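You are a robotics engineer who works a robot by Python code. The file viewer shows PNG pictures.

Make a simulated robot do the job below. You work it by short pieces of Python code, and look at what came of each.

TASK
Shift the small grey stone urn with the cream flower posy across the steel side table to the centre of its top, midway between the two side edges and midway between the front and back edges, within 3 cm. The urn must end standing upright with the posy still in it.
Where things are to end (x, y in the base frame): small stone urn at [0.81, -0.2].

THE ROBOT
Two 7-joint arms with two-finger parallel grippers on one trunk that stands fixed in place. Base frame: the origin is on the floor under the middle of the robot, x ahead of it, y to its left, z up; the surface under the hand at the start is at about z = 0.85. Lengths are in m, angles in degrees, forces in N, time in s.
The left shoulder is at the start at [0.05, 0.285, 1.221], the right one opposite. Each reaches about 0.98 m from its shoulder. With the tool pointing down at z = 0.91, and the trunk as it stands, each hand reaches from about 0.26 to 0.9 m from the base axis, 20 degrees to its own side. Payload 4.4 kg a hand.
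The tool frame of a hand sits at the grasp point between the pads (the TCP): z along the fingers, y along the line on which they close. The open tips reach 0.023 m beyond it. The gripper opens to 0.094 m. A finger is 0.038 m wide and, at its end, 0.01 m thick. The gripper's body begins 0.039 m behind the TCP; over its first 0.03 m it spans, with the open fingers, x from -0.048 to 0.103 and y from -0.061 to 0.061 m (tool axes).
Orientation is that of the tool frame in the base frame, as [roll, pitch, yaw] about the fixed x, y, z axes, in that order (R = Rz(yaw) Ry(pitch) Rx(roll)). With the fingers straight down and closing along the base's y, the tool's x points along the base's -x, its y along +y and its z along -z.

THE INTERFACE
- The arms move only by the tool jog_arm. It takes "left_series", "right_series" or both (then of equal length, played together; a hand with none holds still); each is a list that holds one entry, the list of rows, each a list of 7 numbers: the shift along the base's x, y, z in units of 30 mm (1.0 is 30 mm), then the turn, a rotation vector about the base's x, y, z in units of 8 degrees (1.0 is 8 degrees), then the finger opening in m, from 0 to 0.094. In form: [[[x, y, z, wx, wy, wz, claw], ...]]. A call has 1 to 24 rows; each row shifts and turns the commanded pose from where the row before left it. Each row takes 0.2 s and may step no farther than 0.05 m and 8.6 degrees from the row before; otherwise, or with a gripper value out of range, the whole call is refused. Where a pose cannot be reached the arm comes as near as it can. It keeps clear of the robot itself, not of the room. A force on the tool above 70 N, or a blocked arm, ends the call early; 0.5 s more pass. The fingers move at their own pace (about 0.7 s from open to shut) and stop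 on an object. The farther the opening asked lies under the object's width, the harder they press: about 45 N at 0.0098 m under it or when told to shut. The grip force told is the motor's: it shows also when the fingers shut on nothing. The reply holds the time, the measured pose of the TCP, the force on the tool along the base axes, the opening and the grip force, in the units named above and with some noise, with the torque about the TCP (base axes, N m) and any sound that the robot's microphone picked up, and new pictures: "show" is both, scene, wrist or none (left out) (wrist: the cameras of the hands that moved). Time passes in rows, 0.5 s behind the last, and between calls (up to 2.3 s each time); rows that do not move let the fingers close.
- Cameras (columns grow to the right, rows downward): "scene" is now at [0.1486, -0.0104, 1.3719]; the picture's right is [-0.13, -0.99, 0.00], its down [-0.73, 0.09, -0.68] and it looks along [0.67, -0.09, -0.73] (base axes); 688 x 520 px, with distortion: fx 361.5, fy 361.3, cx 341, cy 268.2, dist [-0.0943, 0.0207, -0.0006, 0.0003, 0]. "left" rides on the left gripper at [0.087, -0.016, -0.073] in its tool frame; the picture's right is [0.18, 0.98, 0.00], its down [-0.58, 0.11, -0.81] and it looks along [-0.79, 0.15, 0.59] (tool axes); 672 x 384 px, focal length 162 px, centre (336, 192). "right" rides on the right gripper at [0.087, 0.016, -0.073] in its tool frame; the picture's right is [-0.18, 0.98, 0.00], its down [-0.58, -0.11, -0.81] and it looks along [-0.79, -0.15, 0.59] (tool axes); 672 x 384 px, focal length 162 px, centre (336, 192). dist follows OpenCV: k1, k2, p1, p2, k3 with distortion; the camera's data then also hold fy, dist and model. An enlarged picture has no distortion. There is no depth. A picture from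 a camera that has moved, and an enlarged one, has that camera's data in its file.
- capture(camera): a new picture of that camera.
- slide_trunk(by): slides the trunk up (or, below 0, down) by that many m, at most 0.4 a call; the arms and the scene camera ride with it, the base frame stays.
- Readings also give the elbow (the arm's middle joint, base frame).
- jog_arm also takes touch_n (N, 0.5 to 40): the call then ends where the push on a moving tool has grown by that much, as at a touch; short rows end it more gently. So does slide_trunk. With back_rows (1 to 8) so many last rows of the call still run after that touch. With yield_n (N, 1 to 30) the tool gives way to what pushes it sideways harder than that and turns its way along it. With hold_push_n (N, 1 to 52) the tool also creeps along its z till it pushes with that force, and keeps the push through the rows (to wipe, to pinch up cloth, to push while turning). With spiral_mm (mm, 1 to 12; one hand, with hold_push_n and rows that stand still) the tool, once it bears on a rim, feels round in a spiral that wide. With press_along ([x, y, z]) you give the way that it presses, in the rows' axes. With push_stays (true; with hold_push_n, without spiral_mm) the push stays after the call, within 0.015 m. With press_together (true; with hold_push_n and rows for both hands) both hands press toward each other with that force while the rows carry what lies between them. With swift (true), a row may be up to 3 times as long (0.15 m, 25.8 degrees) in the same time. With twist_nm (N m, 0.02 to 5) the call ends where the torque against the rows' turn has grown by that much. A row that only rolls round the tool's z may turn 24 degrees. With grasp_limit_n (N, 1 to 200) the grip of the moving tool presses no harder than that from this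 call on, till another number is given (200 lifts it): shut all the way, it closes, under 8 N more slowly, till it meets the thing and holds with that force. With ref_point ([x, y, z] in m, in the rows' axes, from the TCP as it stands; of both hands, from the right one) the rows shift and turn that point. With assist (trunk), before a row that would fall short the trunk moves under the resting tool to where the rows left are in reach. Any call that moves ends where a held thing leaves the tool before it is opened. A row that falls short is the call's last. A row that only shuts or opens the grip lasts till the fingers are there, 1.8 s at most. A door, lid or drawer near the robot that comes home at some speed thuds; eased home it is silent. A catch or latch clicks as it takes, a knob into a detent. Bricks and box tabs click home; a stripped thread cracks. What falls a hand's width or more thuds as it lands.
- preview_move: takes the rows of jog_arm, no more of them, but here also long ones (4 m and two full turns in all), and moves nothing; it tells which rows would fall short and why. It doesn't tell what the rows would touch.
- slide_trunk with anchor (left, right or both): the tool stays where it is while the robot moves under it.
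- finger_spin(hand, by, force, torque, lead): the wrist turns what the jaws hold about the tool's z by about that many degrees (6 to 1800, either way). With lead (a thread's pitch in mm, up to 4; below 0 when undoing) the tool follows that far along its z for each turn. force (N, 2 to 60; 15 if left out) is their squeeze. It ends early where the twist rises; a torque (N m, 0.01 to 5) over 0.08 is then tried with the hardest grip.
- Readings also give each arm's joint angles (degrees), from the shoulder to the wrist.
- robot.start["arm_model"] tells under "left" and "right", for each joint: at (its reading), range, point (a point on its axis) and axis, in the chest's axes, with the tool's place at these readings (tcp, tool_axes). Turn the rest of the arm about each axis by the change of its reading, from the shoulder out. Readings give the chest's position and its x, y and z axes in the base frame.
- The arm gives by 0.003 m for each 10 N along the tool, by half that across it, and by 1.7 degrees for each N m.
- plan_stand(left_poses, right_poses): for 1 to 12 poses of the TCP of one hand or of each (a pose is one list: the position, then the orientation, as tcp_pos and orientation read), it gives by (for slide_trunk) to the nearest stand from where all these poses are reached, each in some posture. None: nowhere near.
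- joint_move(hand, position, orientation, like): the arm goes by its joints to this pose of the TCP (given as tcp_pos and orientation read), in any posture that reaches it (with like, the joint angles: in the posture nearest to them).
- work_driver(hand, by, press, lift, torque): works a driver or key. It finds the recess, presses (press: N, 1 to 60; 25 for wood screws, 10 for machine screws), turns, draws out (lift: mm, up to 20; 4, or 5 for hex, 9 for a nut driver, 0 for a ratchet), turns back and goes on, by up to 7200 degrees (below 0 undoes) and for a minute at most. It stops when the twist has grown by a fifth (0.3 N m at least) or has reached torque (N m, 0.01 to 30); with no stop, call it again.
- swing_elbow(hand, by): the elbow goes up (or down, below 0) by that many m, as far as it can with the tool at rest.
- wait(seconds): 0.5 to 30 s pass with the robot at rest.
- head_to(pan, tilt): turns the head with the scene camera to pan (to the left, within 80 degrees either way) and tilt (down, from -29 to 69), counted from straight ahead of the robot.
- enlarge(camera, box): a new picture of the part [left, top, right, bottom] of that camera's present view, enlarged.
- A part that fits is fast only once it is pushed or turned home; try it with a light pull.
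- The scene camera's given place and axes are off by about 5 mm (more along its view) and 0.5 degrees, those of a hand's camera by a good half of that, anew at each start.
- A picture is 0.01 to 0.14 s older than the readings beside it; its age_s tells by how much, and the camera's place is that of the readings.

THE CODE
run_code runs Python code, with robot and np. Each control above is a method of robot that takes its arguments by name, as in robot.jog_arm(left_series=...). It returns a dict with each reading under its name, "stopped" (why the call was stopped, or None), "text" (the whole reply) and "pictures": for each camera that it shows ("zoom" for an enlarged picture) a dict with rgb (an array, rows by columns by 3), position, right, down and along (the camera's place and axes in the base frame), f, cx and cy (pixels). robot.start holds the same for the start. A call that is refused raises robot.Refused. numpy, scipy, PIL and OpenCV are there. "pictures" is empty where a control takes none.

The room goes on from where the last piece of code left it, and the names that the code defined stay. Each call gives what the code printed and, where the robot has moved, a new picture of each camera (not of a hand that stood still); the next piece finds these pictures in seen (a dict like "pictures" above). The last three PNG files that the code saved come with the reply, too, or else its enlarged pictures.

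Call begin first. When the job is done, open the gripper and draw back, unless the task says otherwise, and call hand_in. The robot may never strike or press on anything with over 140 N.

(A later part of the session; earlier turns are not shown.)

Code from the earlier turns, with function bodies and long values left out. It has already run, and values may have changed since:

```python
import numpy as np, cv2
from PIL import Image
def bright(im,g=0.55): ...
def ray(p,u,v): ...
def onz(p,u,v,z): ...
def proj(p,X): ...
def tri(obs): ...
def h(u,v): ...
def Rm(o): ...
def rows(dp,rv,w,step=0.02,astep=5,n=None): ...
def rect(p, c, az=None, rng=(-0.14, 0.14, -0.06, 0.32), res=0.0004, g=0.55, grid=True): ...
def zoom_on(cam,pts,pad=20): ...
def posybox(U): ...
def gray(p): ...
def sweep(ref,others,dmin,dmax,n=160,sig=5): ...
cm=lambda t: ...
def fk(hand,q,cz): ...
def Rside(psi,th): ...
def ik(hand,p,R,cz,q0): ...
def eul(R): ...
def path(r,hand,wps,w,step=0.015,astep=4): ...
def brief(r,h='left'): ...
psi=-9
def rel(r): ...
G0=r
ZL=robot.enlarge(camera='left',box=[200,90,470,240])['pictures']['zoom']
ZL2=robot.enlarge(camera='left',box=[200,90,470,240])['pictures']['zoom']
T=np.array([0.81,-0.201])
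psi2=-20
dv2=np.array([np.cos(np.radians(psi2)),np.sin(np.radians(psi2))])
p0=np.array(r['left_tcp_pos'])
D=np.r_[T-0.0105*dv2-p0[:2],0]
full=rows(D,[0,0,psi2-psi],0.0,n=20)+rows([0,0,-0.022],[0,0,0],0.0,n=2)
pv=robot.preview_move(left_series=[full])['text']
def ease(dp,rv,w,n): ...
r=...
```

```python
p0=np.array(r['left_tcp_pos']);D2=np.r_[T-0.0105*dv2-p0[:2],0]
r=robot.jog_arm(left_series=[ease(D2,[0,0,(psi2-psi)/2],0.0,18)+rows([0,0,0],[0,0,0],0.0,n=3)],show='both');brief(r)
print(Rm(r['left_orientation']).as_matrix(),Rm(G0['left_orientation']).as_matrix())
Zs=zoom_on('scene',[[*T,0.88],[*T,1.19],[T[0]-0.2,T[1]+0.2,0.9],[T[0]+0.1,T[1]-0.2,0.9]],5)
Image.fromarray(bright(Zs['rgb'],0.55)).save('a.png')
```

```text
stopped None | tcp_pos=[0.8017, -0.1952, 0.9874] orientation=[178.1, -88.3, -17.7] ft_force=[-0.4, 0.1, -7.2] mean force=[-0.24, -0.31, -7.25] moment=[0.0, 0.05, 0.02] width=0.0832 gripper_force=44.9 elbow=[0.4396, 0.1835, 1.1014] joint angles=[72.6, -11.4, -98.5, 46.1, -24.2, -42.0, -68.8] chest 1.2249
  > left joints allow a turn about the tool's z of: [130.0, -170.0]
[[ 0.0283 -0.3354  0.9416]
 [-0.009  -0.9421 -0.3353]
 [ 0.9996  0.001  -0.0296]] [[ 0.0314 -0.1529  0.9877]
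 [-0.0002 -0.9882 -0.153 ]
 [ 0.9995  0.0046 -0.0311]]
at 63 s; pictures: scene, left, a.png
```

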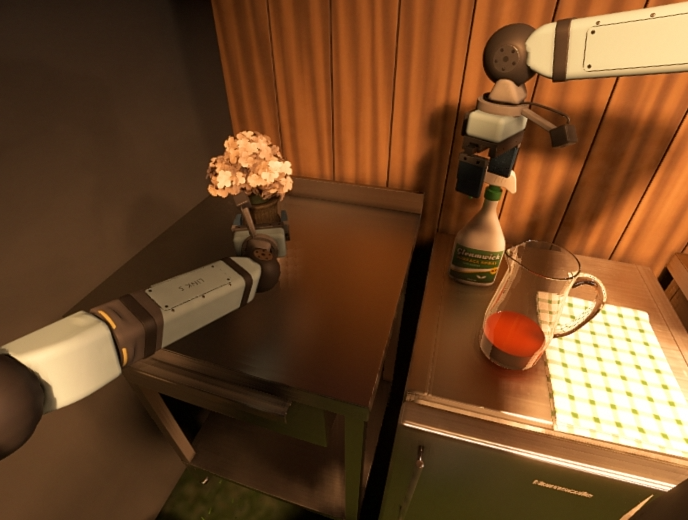

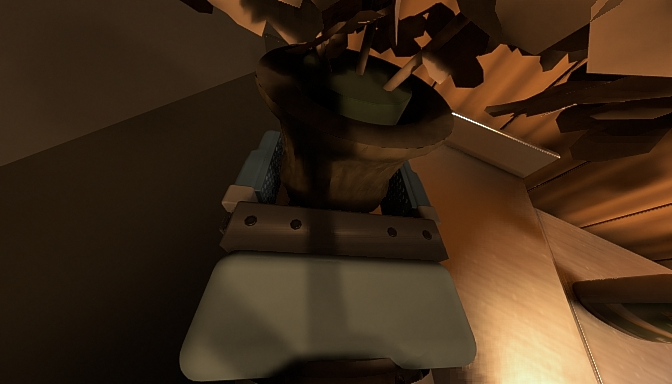

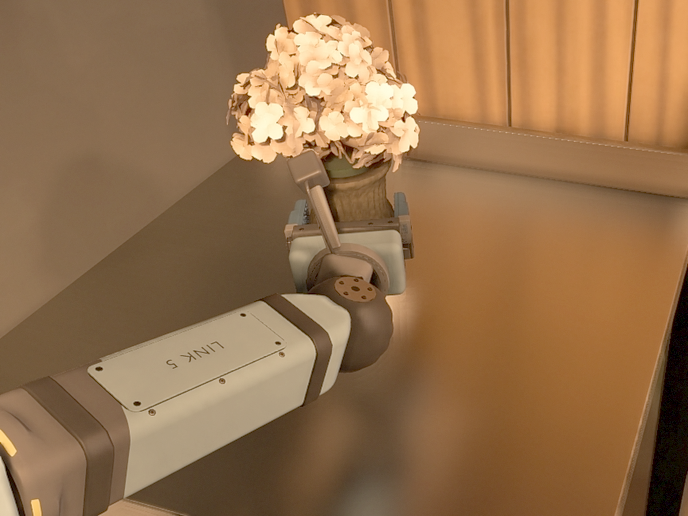

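```python
r=robot.jog_arm(left_series=[rows([-0.001,-0.001,-0.013],[0,0,0],0.0,n=6)+rows([0,0,0],[0,0,0],0.0,n=3)],touch_n=4,show='none');brief(r)
for i in range(10):
    r=robot.jog_arm(left_series=[rows([0,0,-0.0015],[0,0,0],0.0,n=2)+rows([0,0,0],[0,0,0],0.0,n=3)],show='none')
    print(r['stopped'],r['left_tcp_pos'],r['left_mean force'],r['left_moment'],r['left_width'])
    if r['left_mean force'][2]>-2.0: break
r=robot.wait(seconds=0.6);brief(r)
```

```text
stopped None | tcp_pos=[0.7987, -0.1972, 0.9745] orientation=[178.1, -88.3, -17.7] ft_force=[-0.1, 0.3, -7.2] mean force=[0.02, -0.36, -7.56] moment=[0.03, 0.1, -0.01] width=0.0832 gripper_force=44.9 elbow=[0.4344, 0.1787, 1.0954] joint angles=[71.5, -12.1, -98.8, 44.7, -25.9, -41.7, -67.4] chest 1.2248
  > left joints allow a turn about the tool's z of: [130.0, -180.0]
None [0.7987, -0.1967, 0.9723] [0.22, -0.36, -7.48] [0.02, 0.05, -0.01] 0.0832
None [0.7989, -0.1973, 0.9709] [0.36, -0.16, -7.69] [0.02, 0.05, 0.02] 0.0832
None [0.7987, -0.1969, 0.9705] [0.01, -0.19, -7.7] [0.0, 0.05, -0.02] 0.0832
None [0.7988, -0.198, 0.9687] [-0.01, 0.25, -7.67] [0.05, 0.04, -0.01] 0.0832
None [0.7988, -0.1973, 0.9679] [-0.3, 0.19, -5.33] [-0.05, 0.08, 0.01] 0.0832
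None [0.7986, -0.1973, 0.9679] [2.61, 1.27, -0.96] [-0.04, 0.1, -0.01] 0.0832
stopped None | tcp_pos=[0.7986, -0.1973, 0.9679] orientation=[173.8, -88.4, -13.3] ft_force=[2.2, 0.7, -0.9] mean force=[2.49, 0.82, -0.56] moment=[-0.02, 0.07, 0.04] width=0.0832 gripper_force=44.9 elbow=[0.4301, 0.1749, 1.089] joint angles=[70.8, -12.5, -98.9, 43.5, -27.1, -41.4, -66.2] chest 1.2268
at 72 s; pictures: scene, left
```

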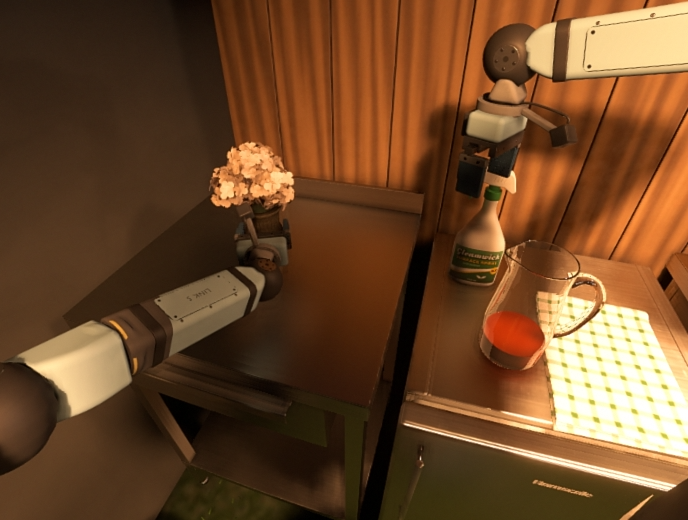

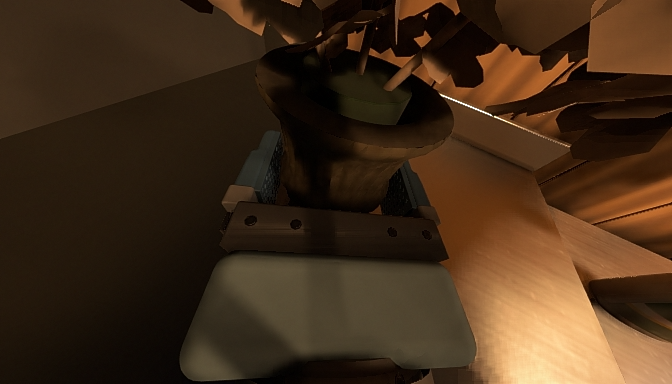

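```python
r=robot.jog_arm(left_series=[rows([0,0,0],[0,0,0],0.094,n=6)],show='wrist');brief(r)
if r['left_width']>0.092:
    zt=Rm(r['left_orientation']).as_matrix()[:,2];b=-zt/np.linalg.norm(zt[:2])
    r=robot.jog_arm(left_series=[rows(b*0.04,[0,0,0],0.094,n=10)+rows(b*0.05+[0,0,0.004],[0,0,0],0.094,n=8)+rows([0,0,0],[0,0,0],0.094,n=2)],touch_n=3,show='both');brief(r)
    ZL=robot.enlarge(camera='left',box=[220,0,470,200])['pictures']['zoom']
    Image.fromarray(rect(ZL,[0.81,-0.2,0.9],rng=(-0.12,0.12,-0.06,0.18),res=0.0003,g=0.4)).save('a.png')
```

```text
stopped None | tcp_pos=[0.7988, -0.1972, 0.9678] orientation=[171.3, -88.4, -11.1] ft_force=[-0.4, 0.1, 0.0] mean force=[-0.06, 0.37, -0.32] moment=[0.05, 0.01, 0.0] width=0.094 gripper_force=0.1 elbow=[0.4301, 0.1749, 1.089] joint angles=[70.8, -12.5, -98.9, 43.4, -27.2, -41.2, -66.1] chest 1.2268
  > left joints allow a turn about the tool's z of: [130.0, -180.0]
stopped None | tcp_pos=[0.7141, -0.1677, 0.9717] orientation=[-170.8, -88.4, -29.0] ft_force=[-0.2, -0.6, -0.8] mean force=[-0.17, 0.16, -0.23] moment=[0.02, -0.02, -0.02] width=0.094 gripper_force=0.0 elbow=[0.443, 0.2568, 1.0809] joint angles=[70.0, -1.3, -98.7, 70.1, -24.3, -55.9, -74.3] chest 1.2268
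  > left joints allow a turn about the tool's z of: [140.0, -170.0]
view az -24.988501121894252 cam [ 0.6553 -0.1279  1.0618]
at 80 s; pictures: scene, left, a.png
```

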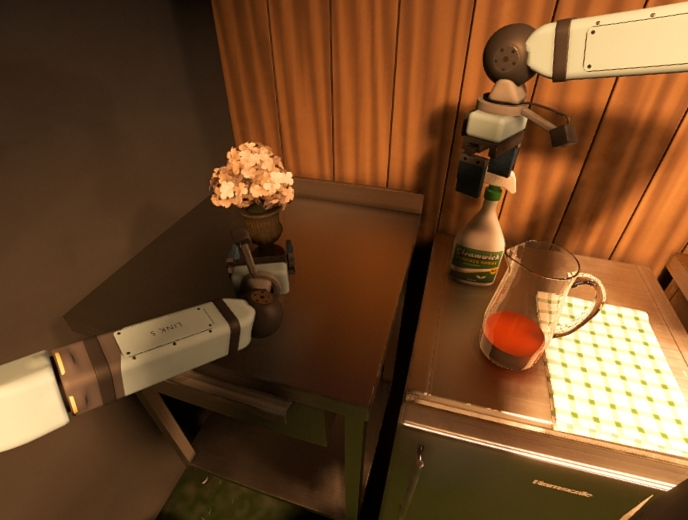

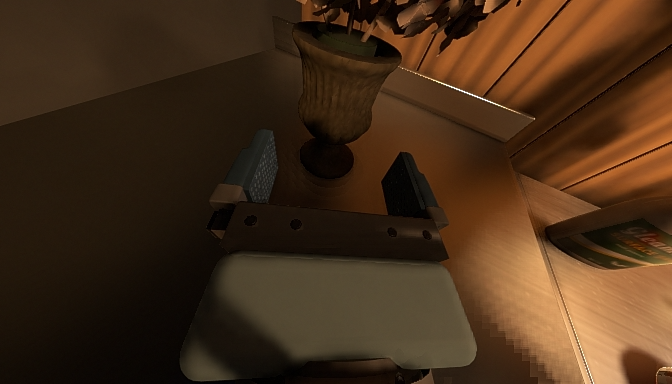

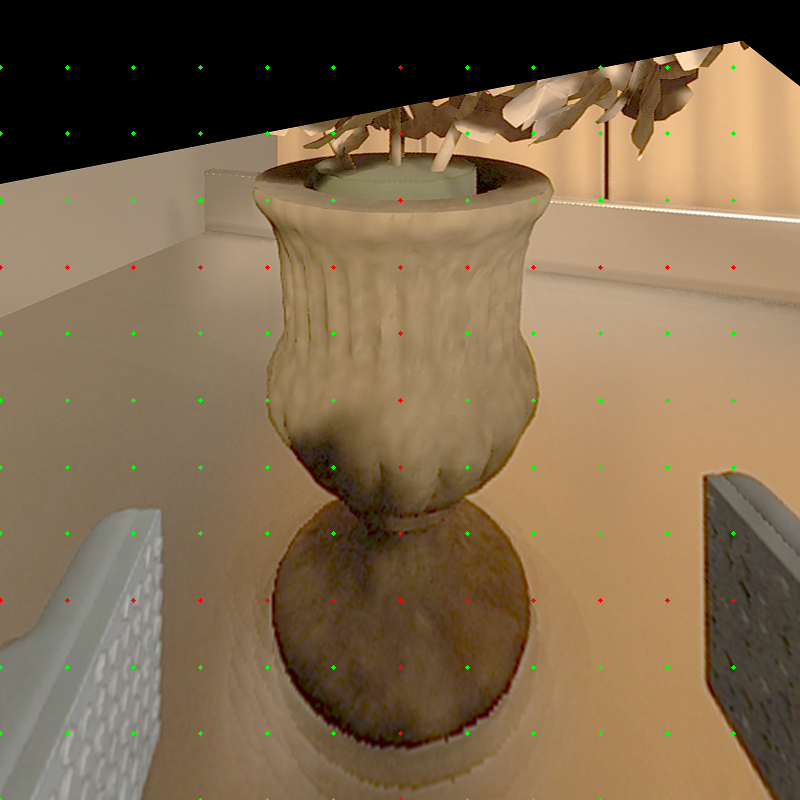

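```python
Rn=Rm(r['left_orientation']).as_matrix()
rw=path(r,'left',[([0.655,-0.14,1.01],Rn),([0.53,0.06,1.10],Rn)],0.094,step=0.016)
pv=robot.preview_move(left_series=[rw])['text'];print(len(rw),pv)
r=robot.jog_arm(left_series=[rw],show='none');brief(r)
r=robot.wait(seconds=2)
r=robot.head_to(pan=-15,tilt=36);PF=r['pictures']['scene']
Image.fromarray(cv2.resize(bright(PF['rgb'],0.55),None,fx=2,fy=2,interpolation=cv2.INTER_CUBIC)).save('a.png')
def topview(p,zz,c=(0.81,-0.2),half=0.38,res=0.001):
    e1=np.array([1,1,0])/2**.5;e2=np.array([1,-1,0])/2**.5
    s=np.arange(-half,half,res);A,B=np.meshgrid(s,s)
    X=np.array([*c,zz])+(-A[...,None])*e1+(-B[...,None])*e2
    P=proj(p,X.reshape(-1,3)).reshape(*A.shape,2).astype(np.float32)
    im=cv2.remap(bright(p['rgb'],0.5),P[...,0],P[...,1],cv2.INTER_CUBIC);m=int(half/res)
    cv2.rectangle(im,(m-300,m-300),(m+300,m+300),(0,255,0),1);cv2.circle(im,(m,m),38,(0,255,0),1);cv2.circle(im,(m,m),2,(255,0,0),-1)
    return im
Image.fromarray(np.hstack([topview(PF,0.908),topview(robot.capture(camera='left')['pictures']['left'],0.90)])).save('b.png')
```

```text
21 every row is in reach
stopped None | tcp_pos=[0.5306, 0.0599, 1.1004] orientation=[-170.4, -88.4, -29.4] ft_force=[0.2, -0.2, 0.0] mean force=None moment=[0.0, -0.03, -0.04] width=0.094 gripper_force=0.1 elbow=[0.3942, 0.5144, 1.1498] joint angles=[77.7, 35.6, -98.3, 129.1, -17.4, -75.2, -85.0] chest 1.2275
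  > left joints allow a turn about the tool's z of: [140.0, -230.0]
at 88 s; pictures: scene, left, a.png, b.png
```

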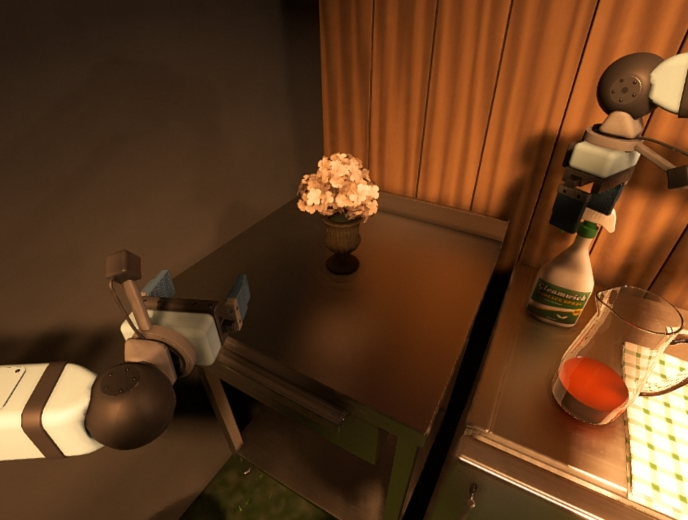

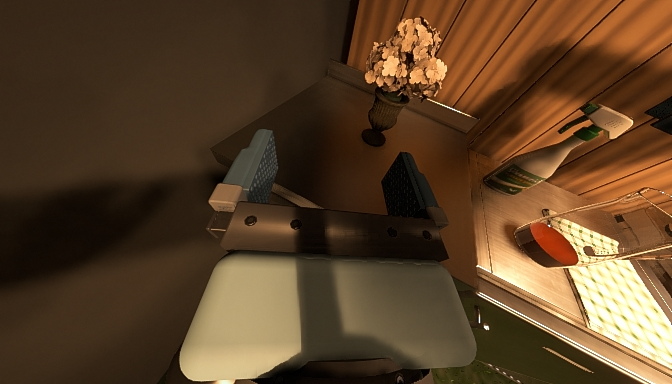

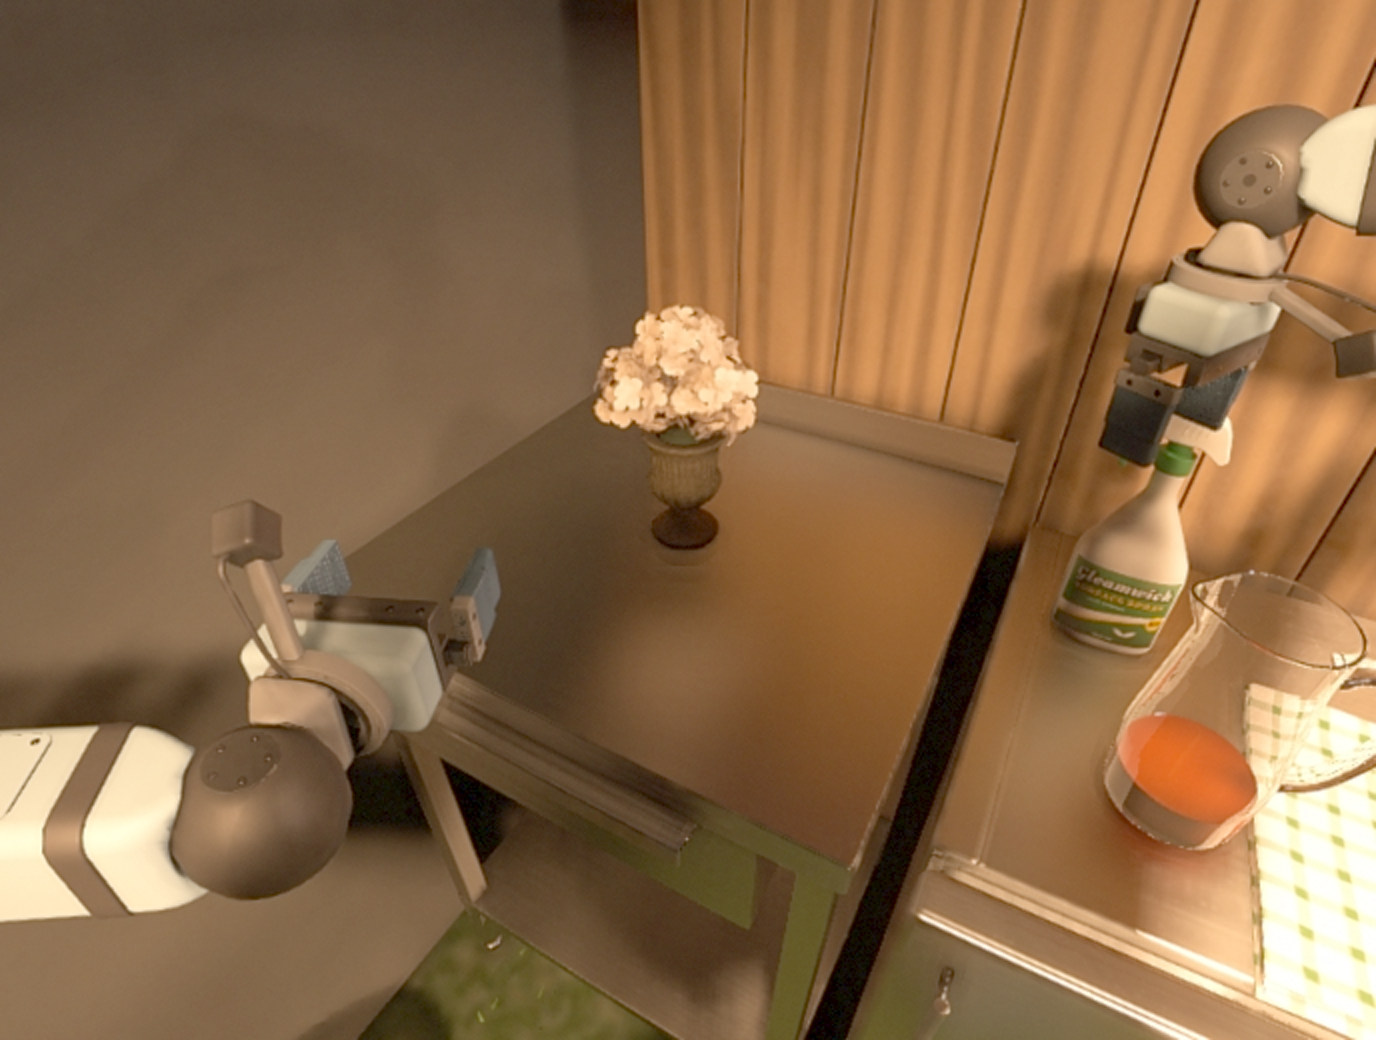

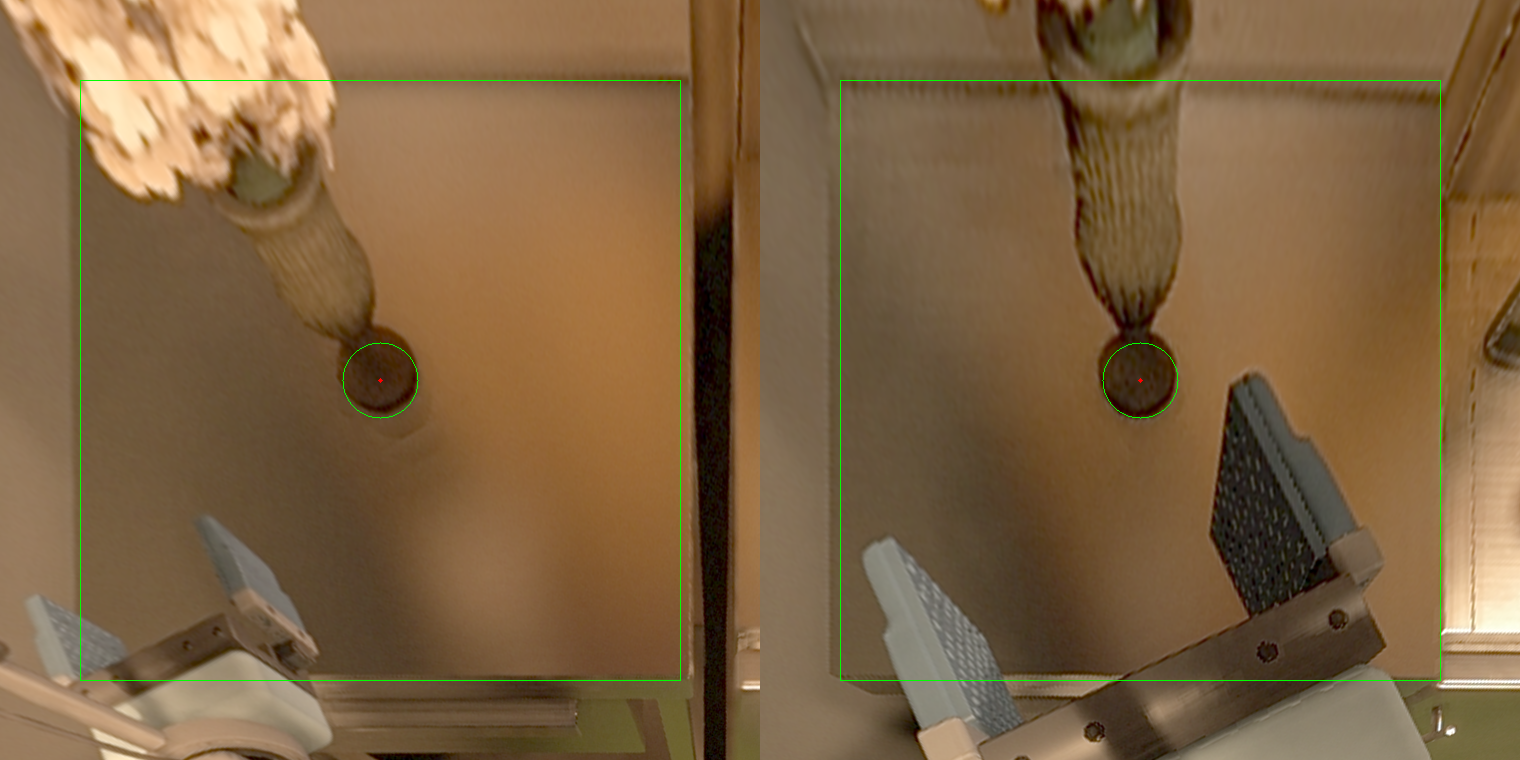

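Request:
hand_in()

```text
Handed in.
```

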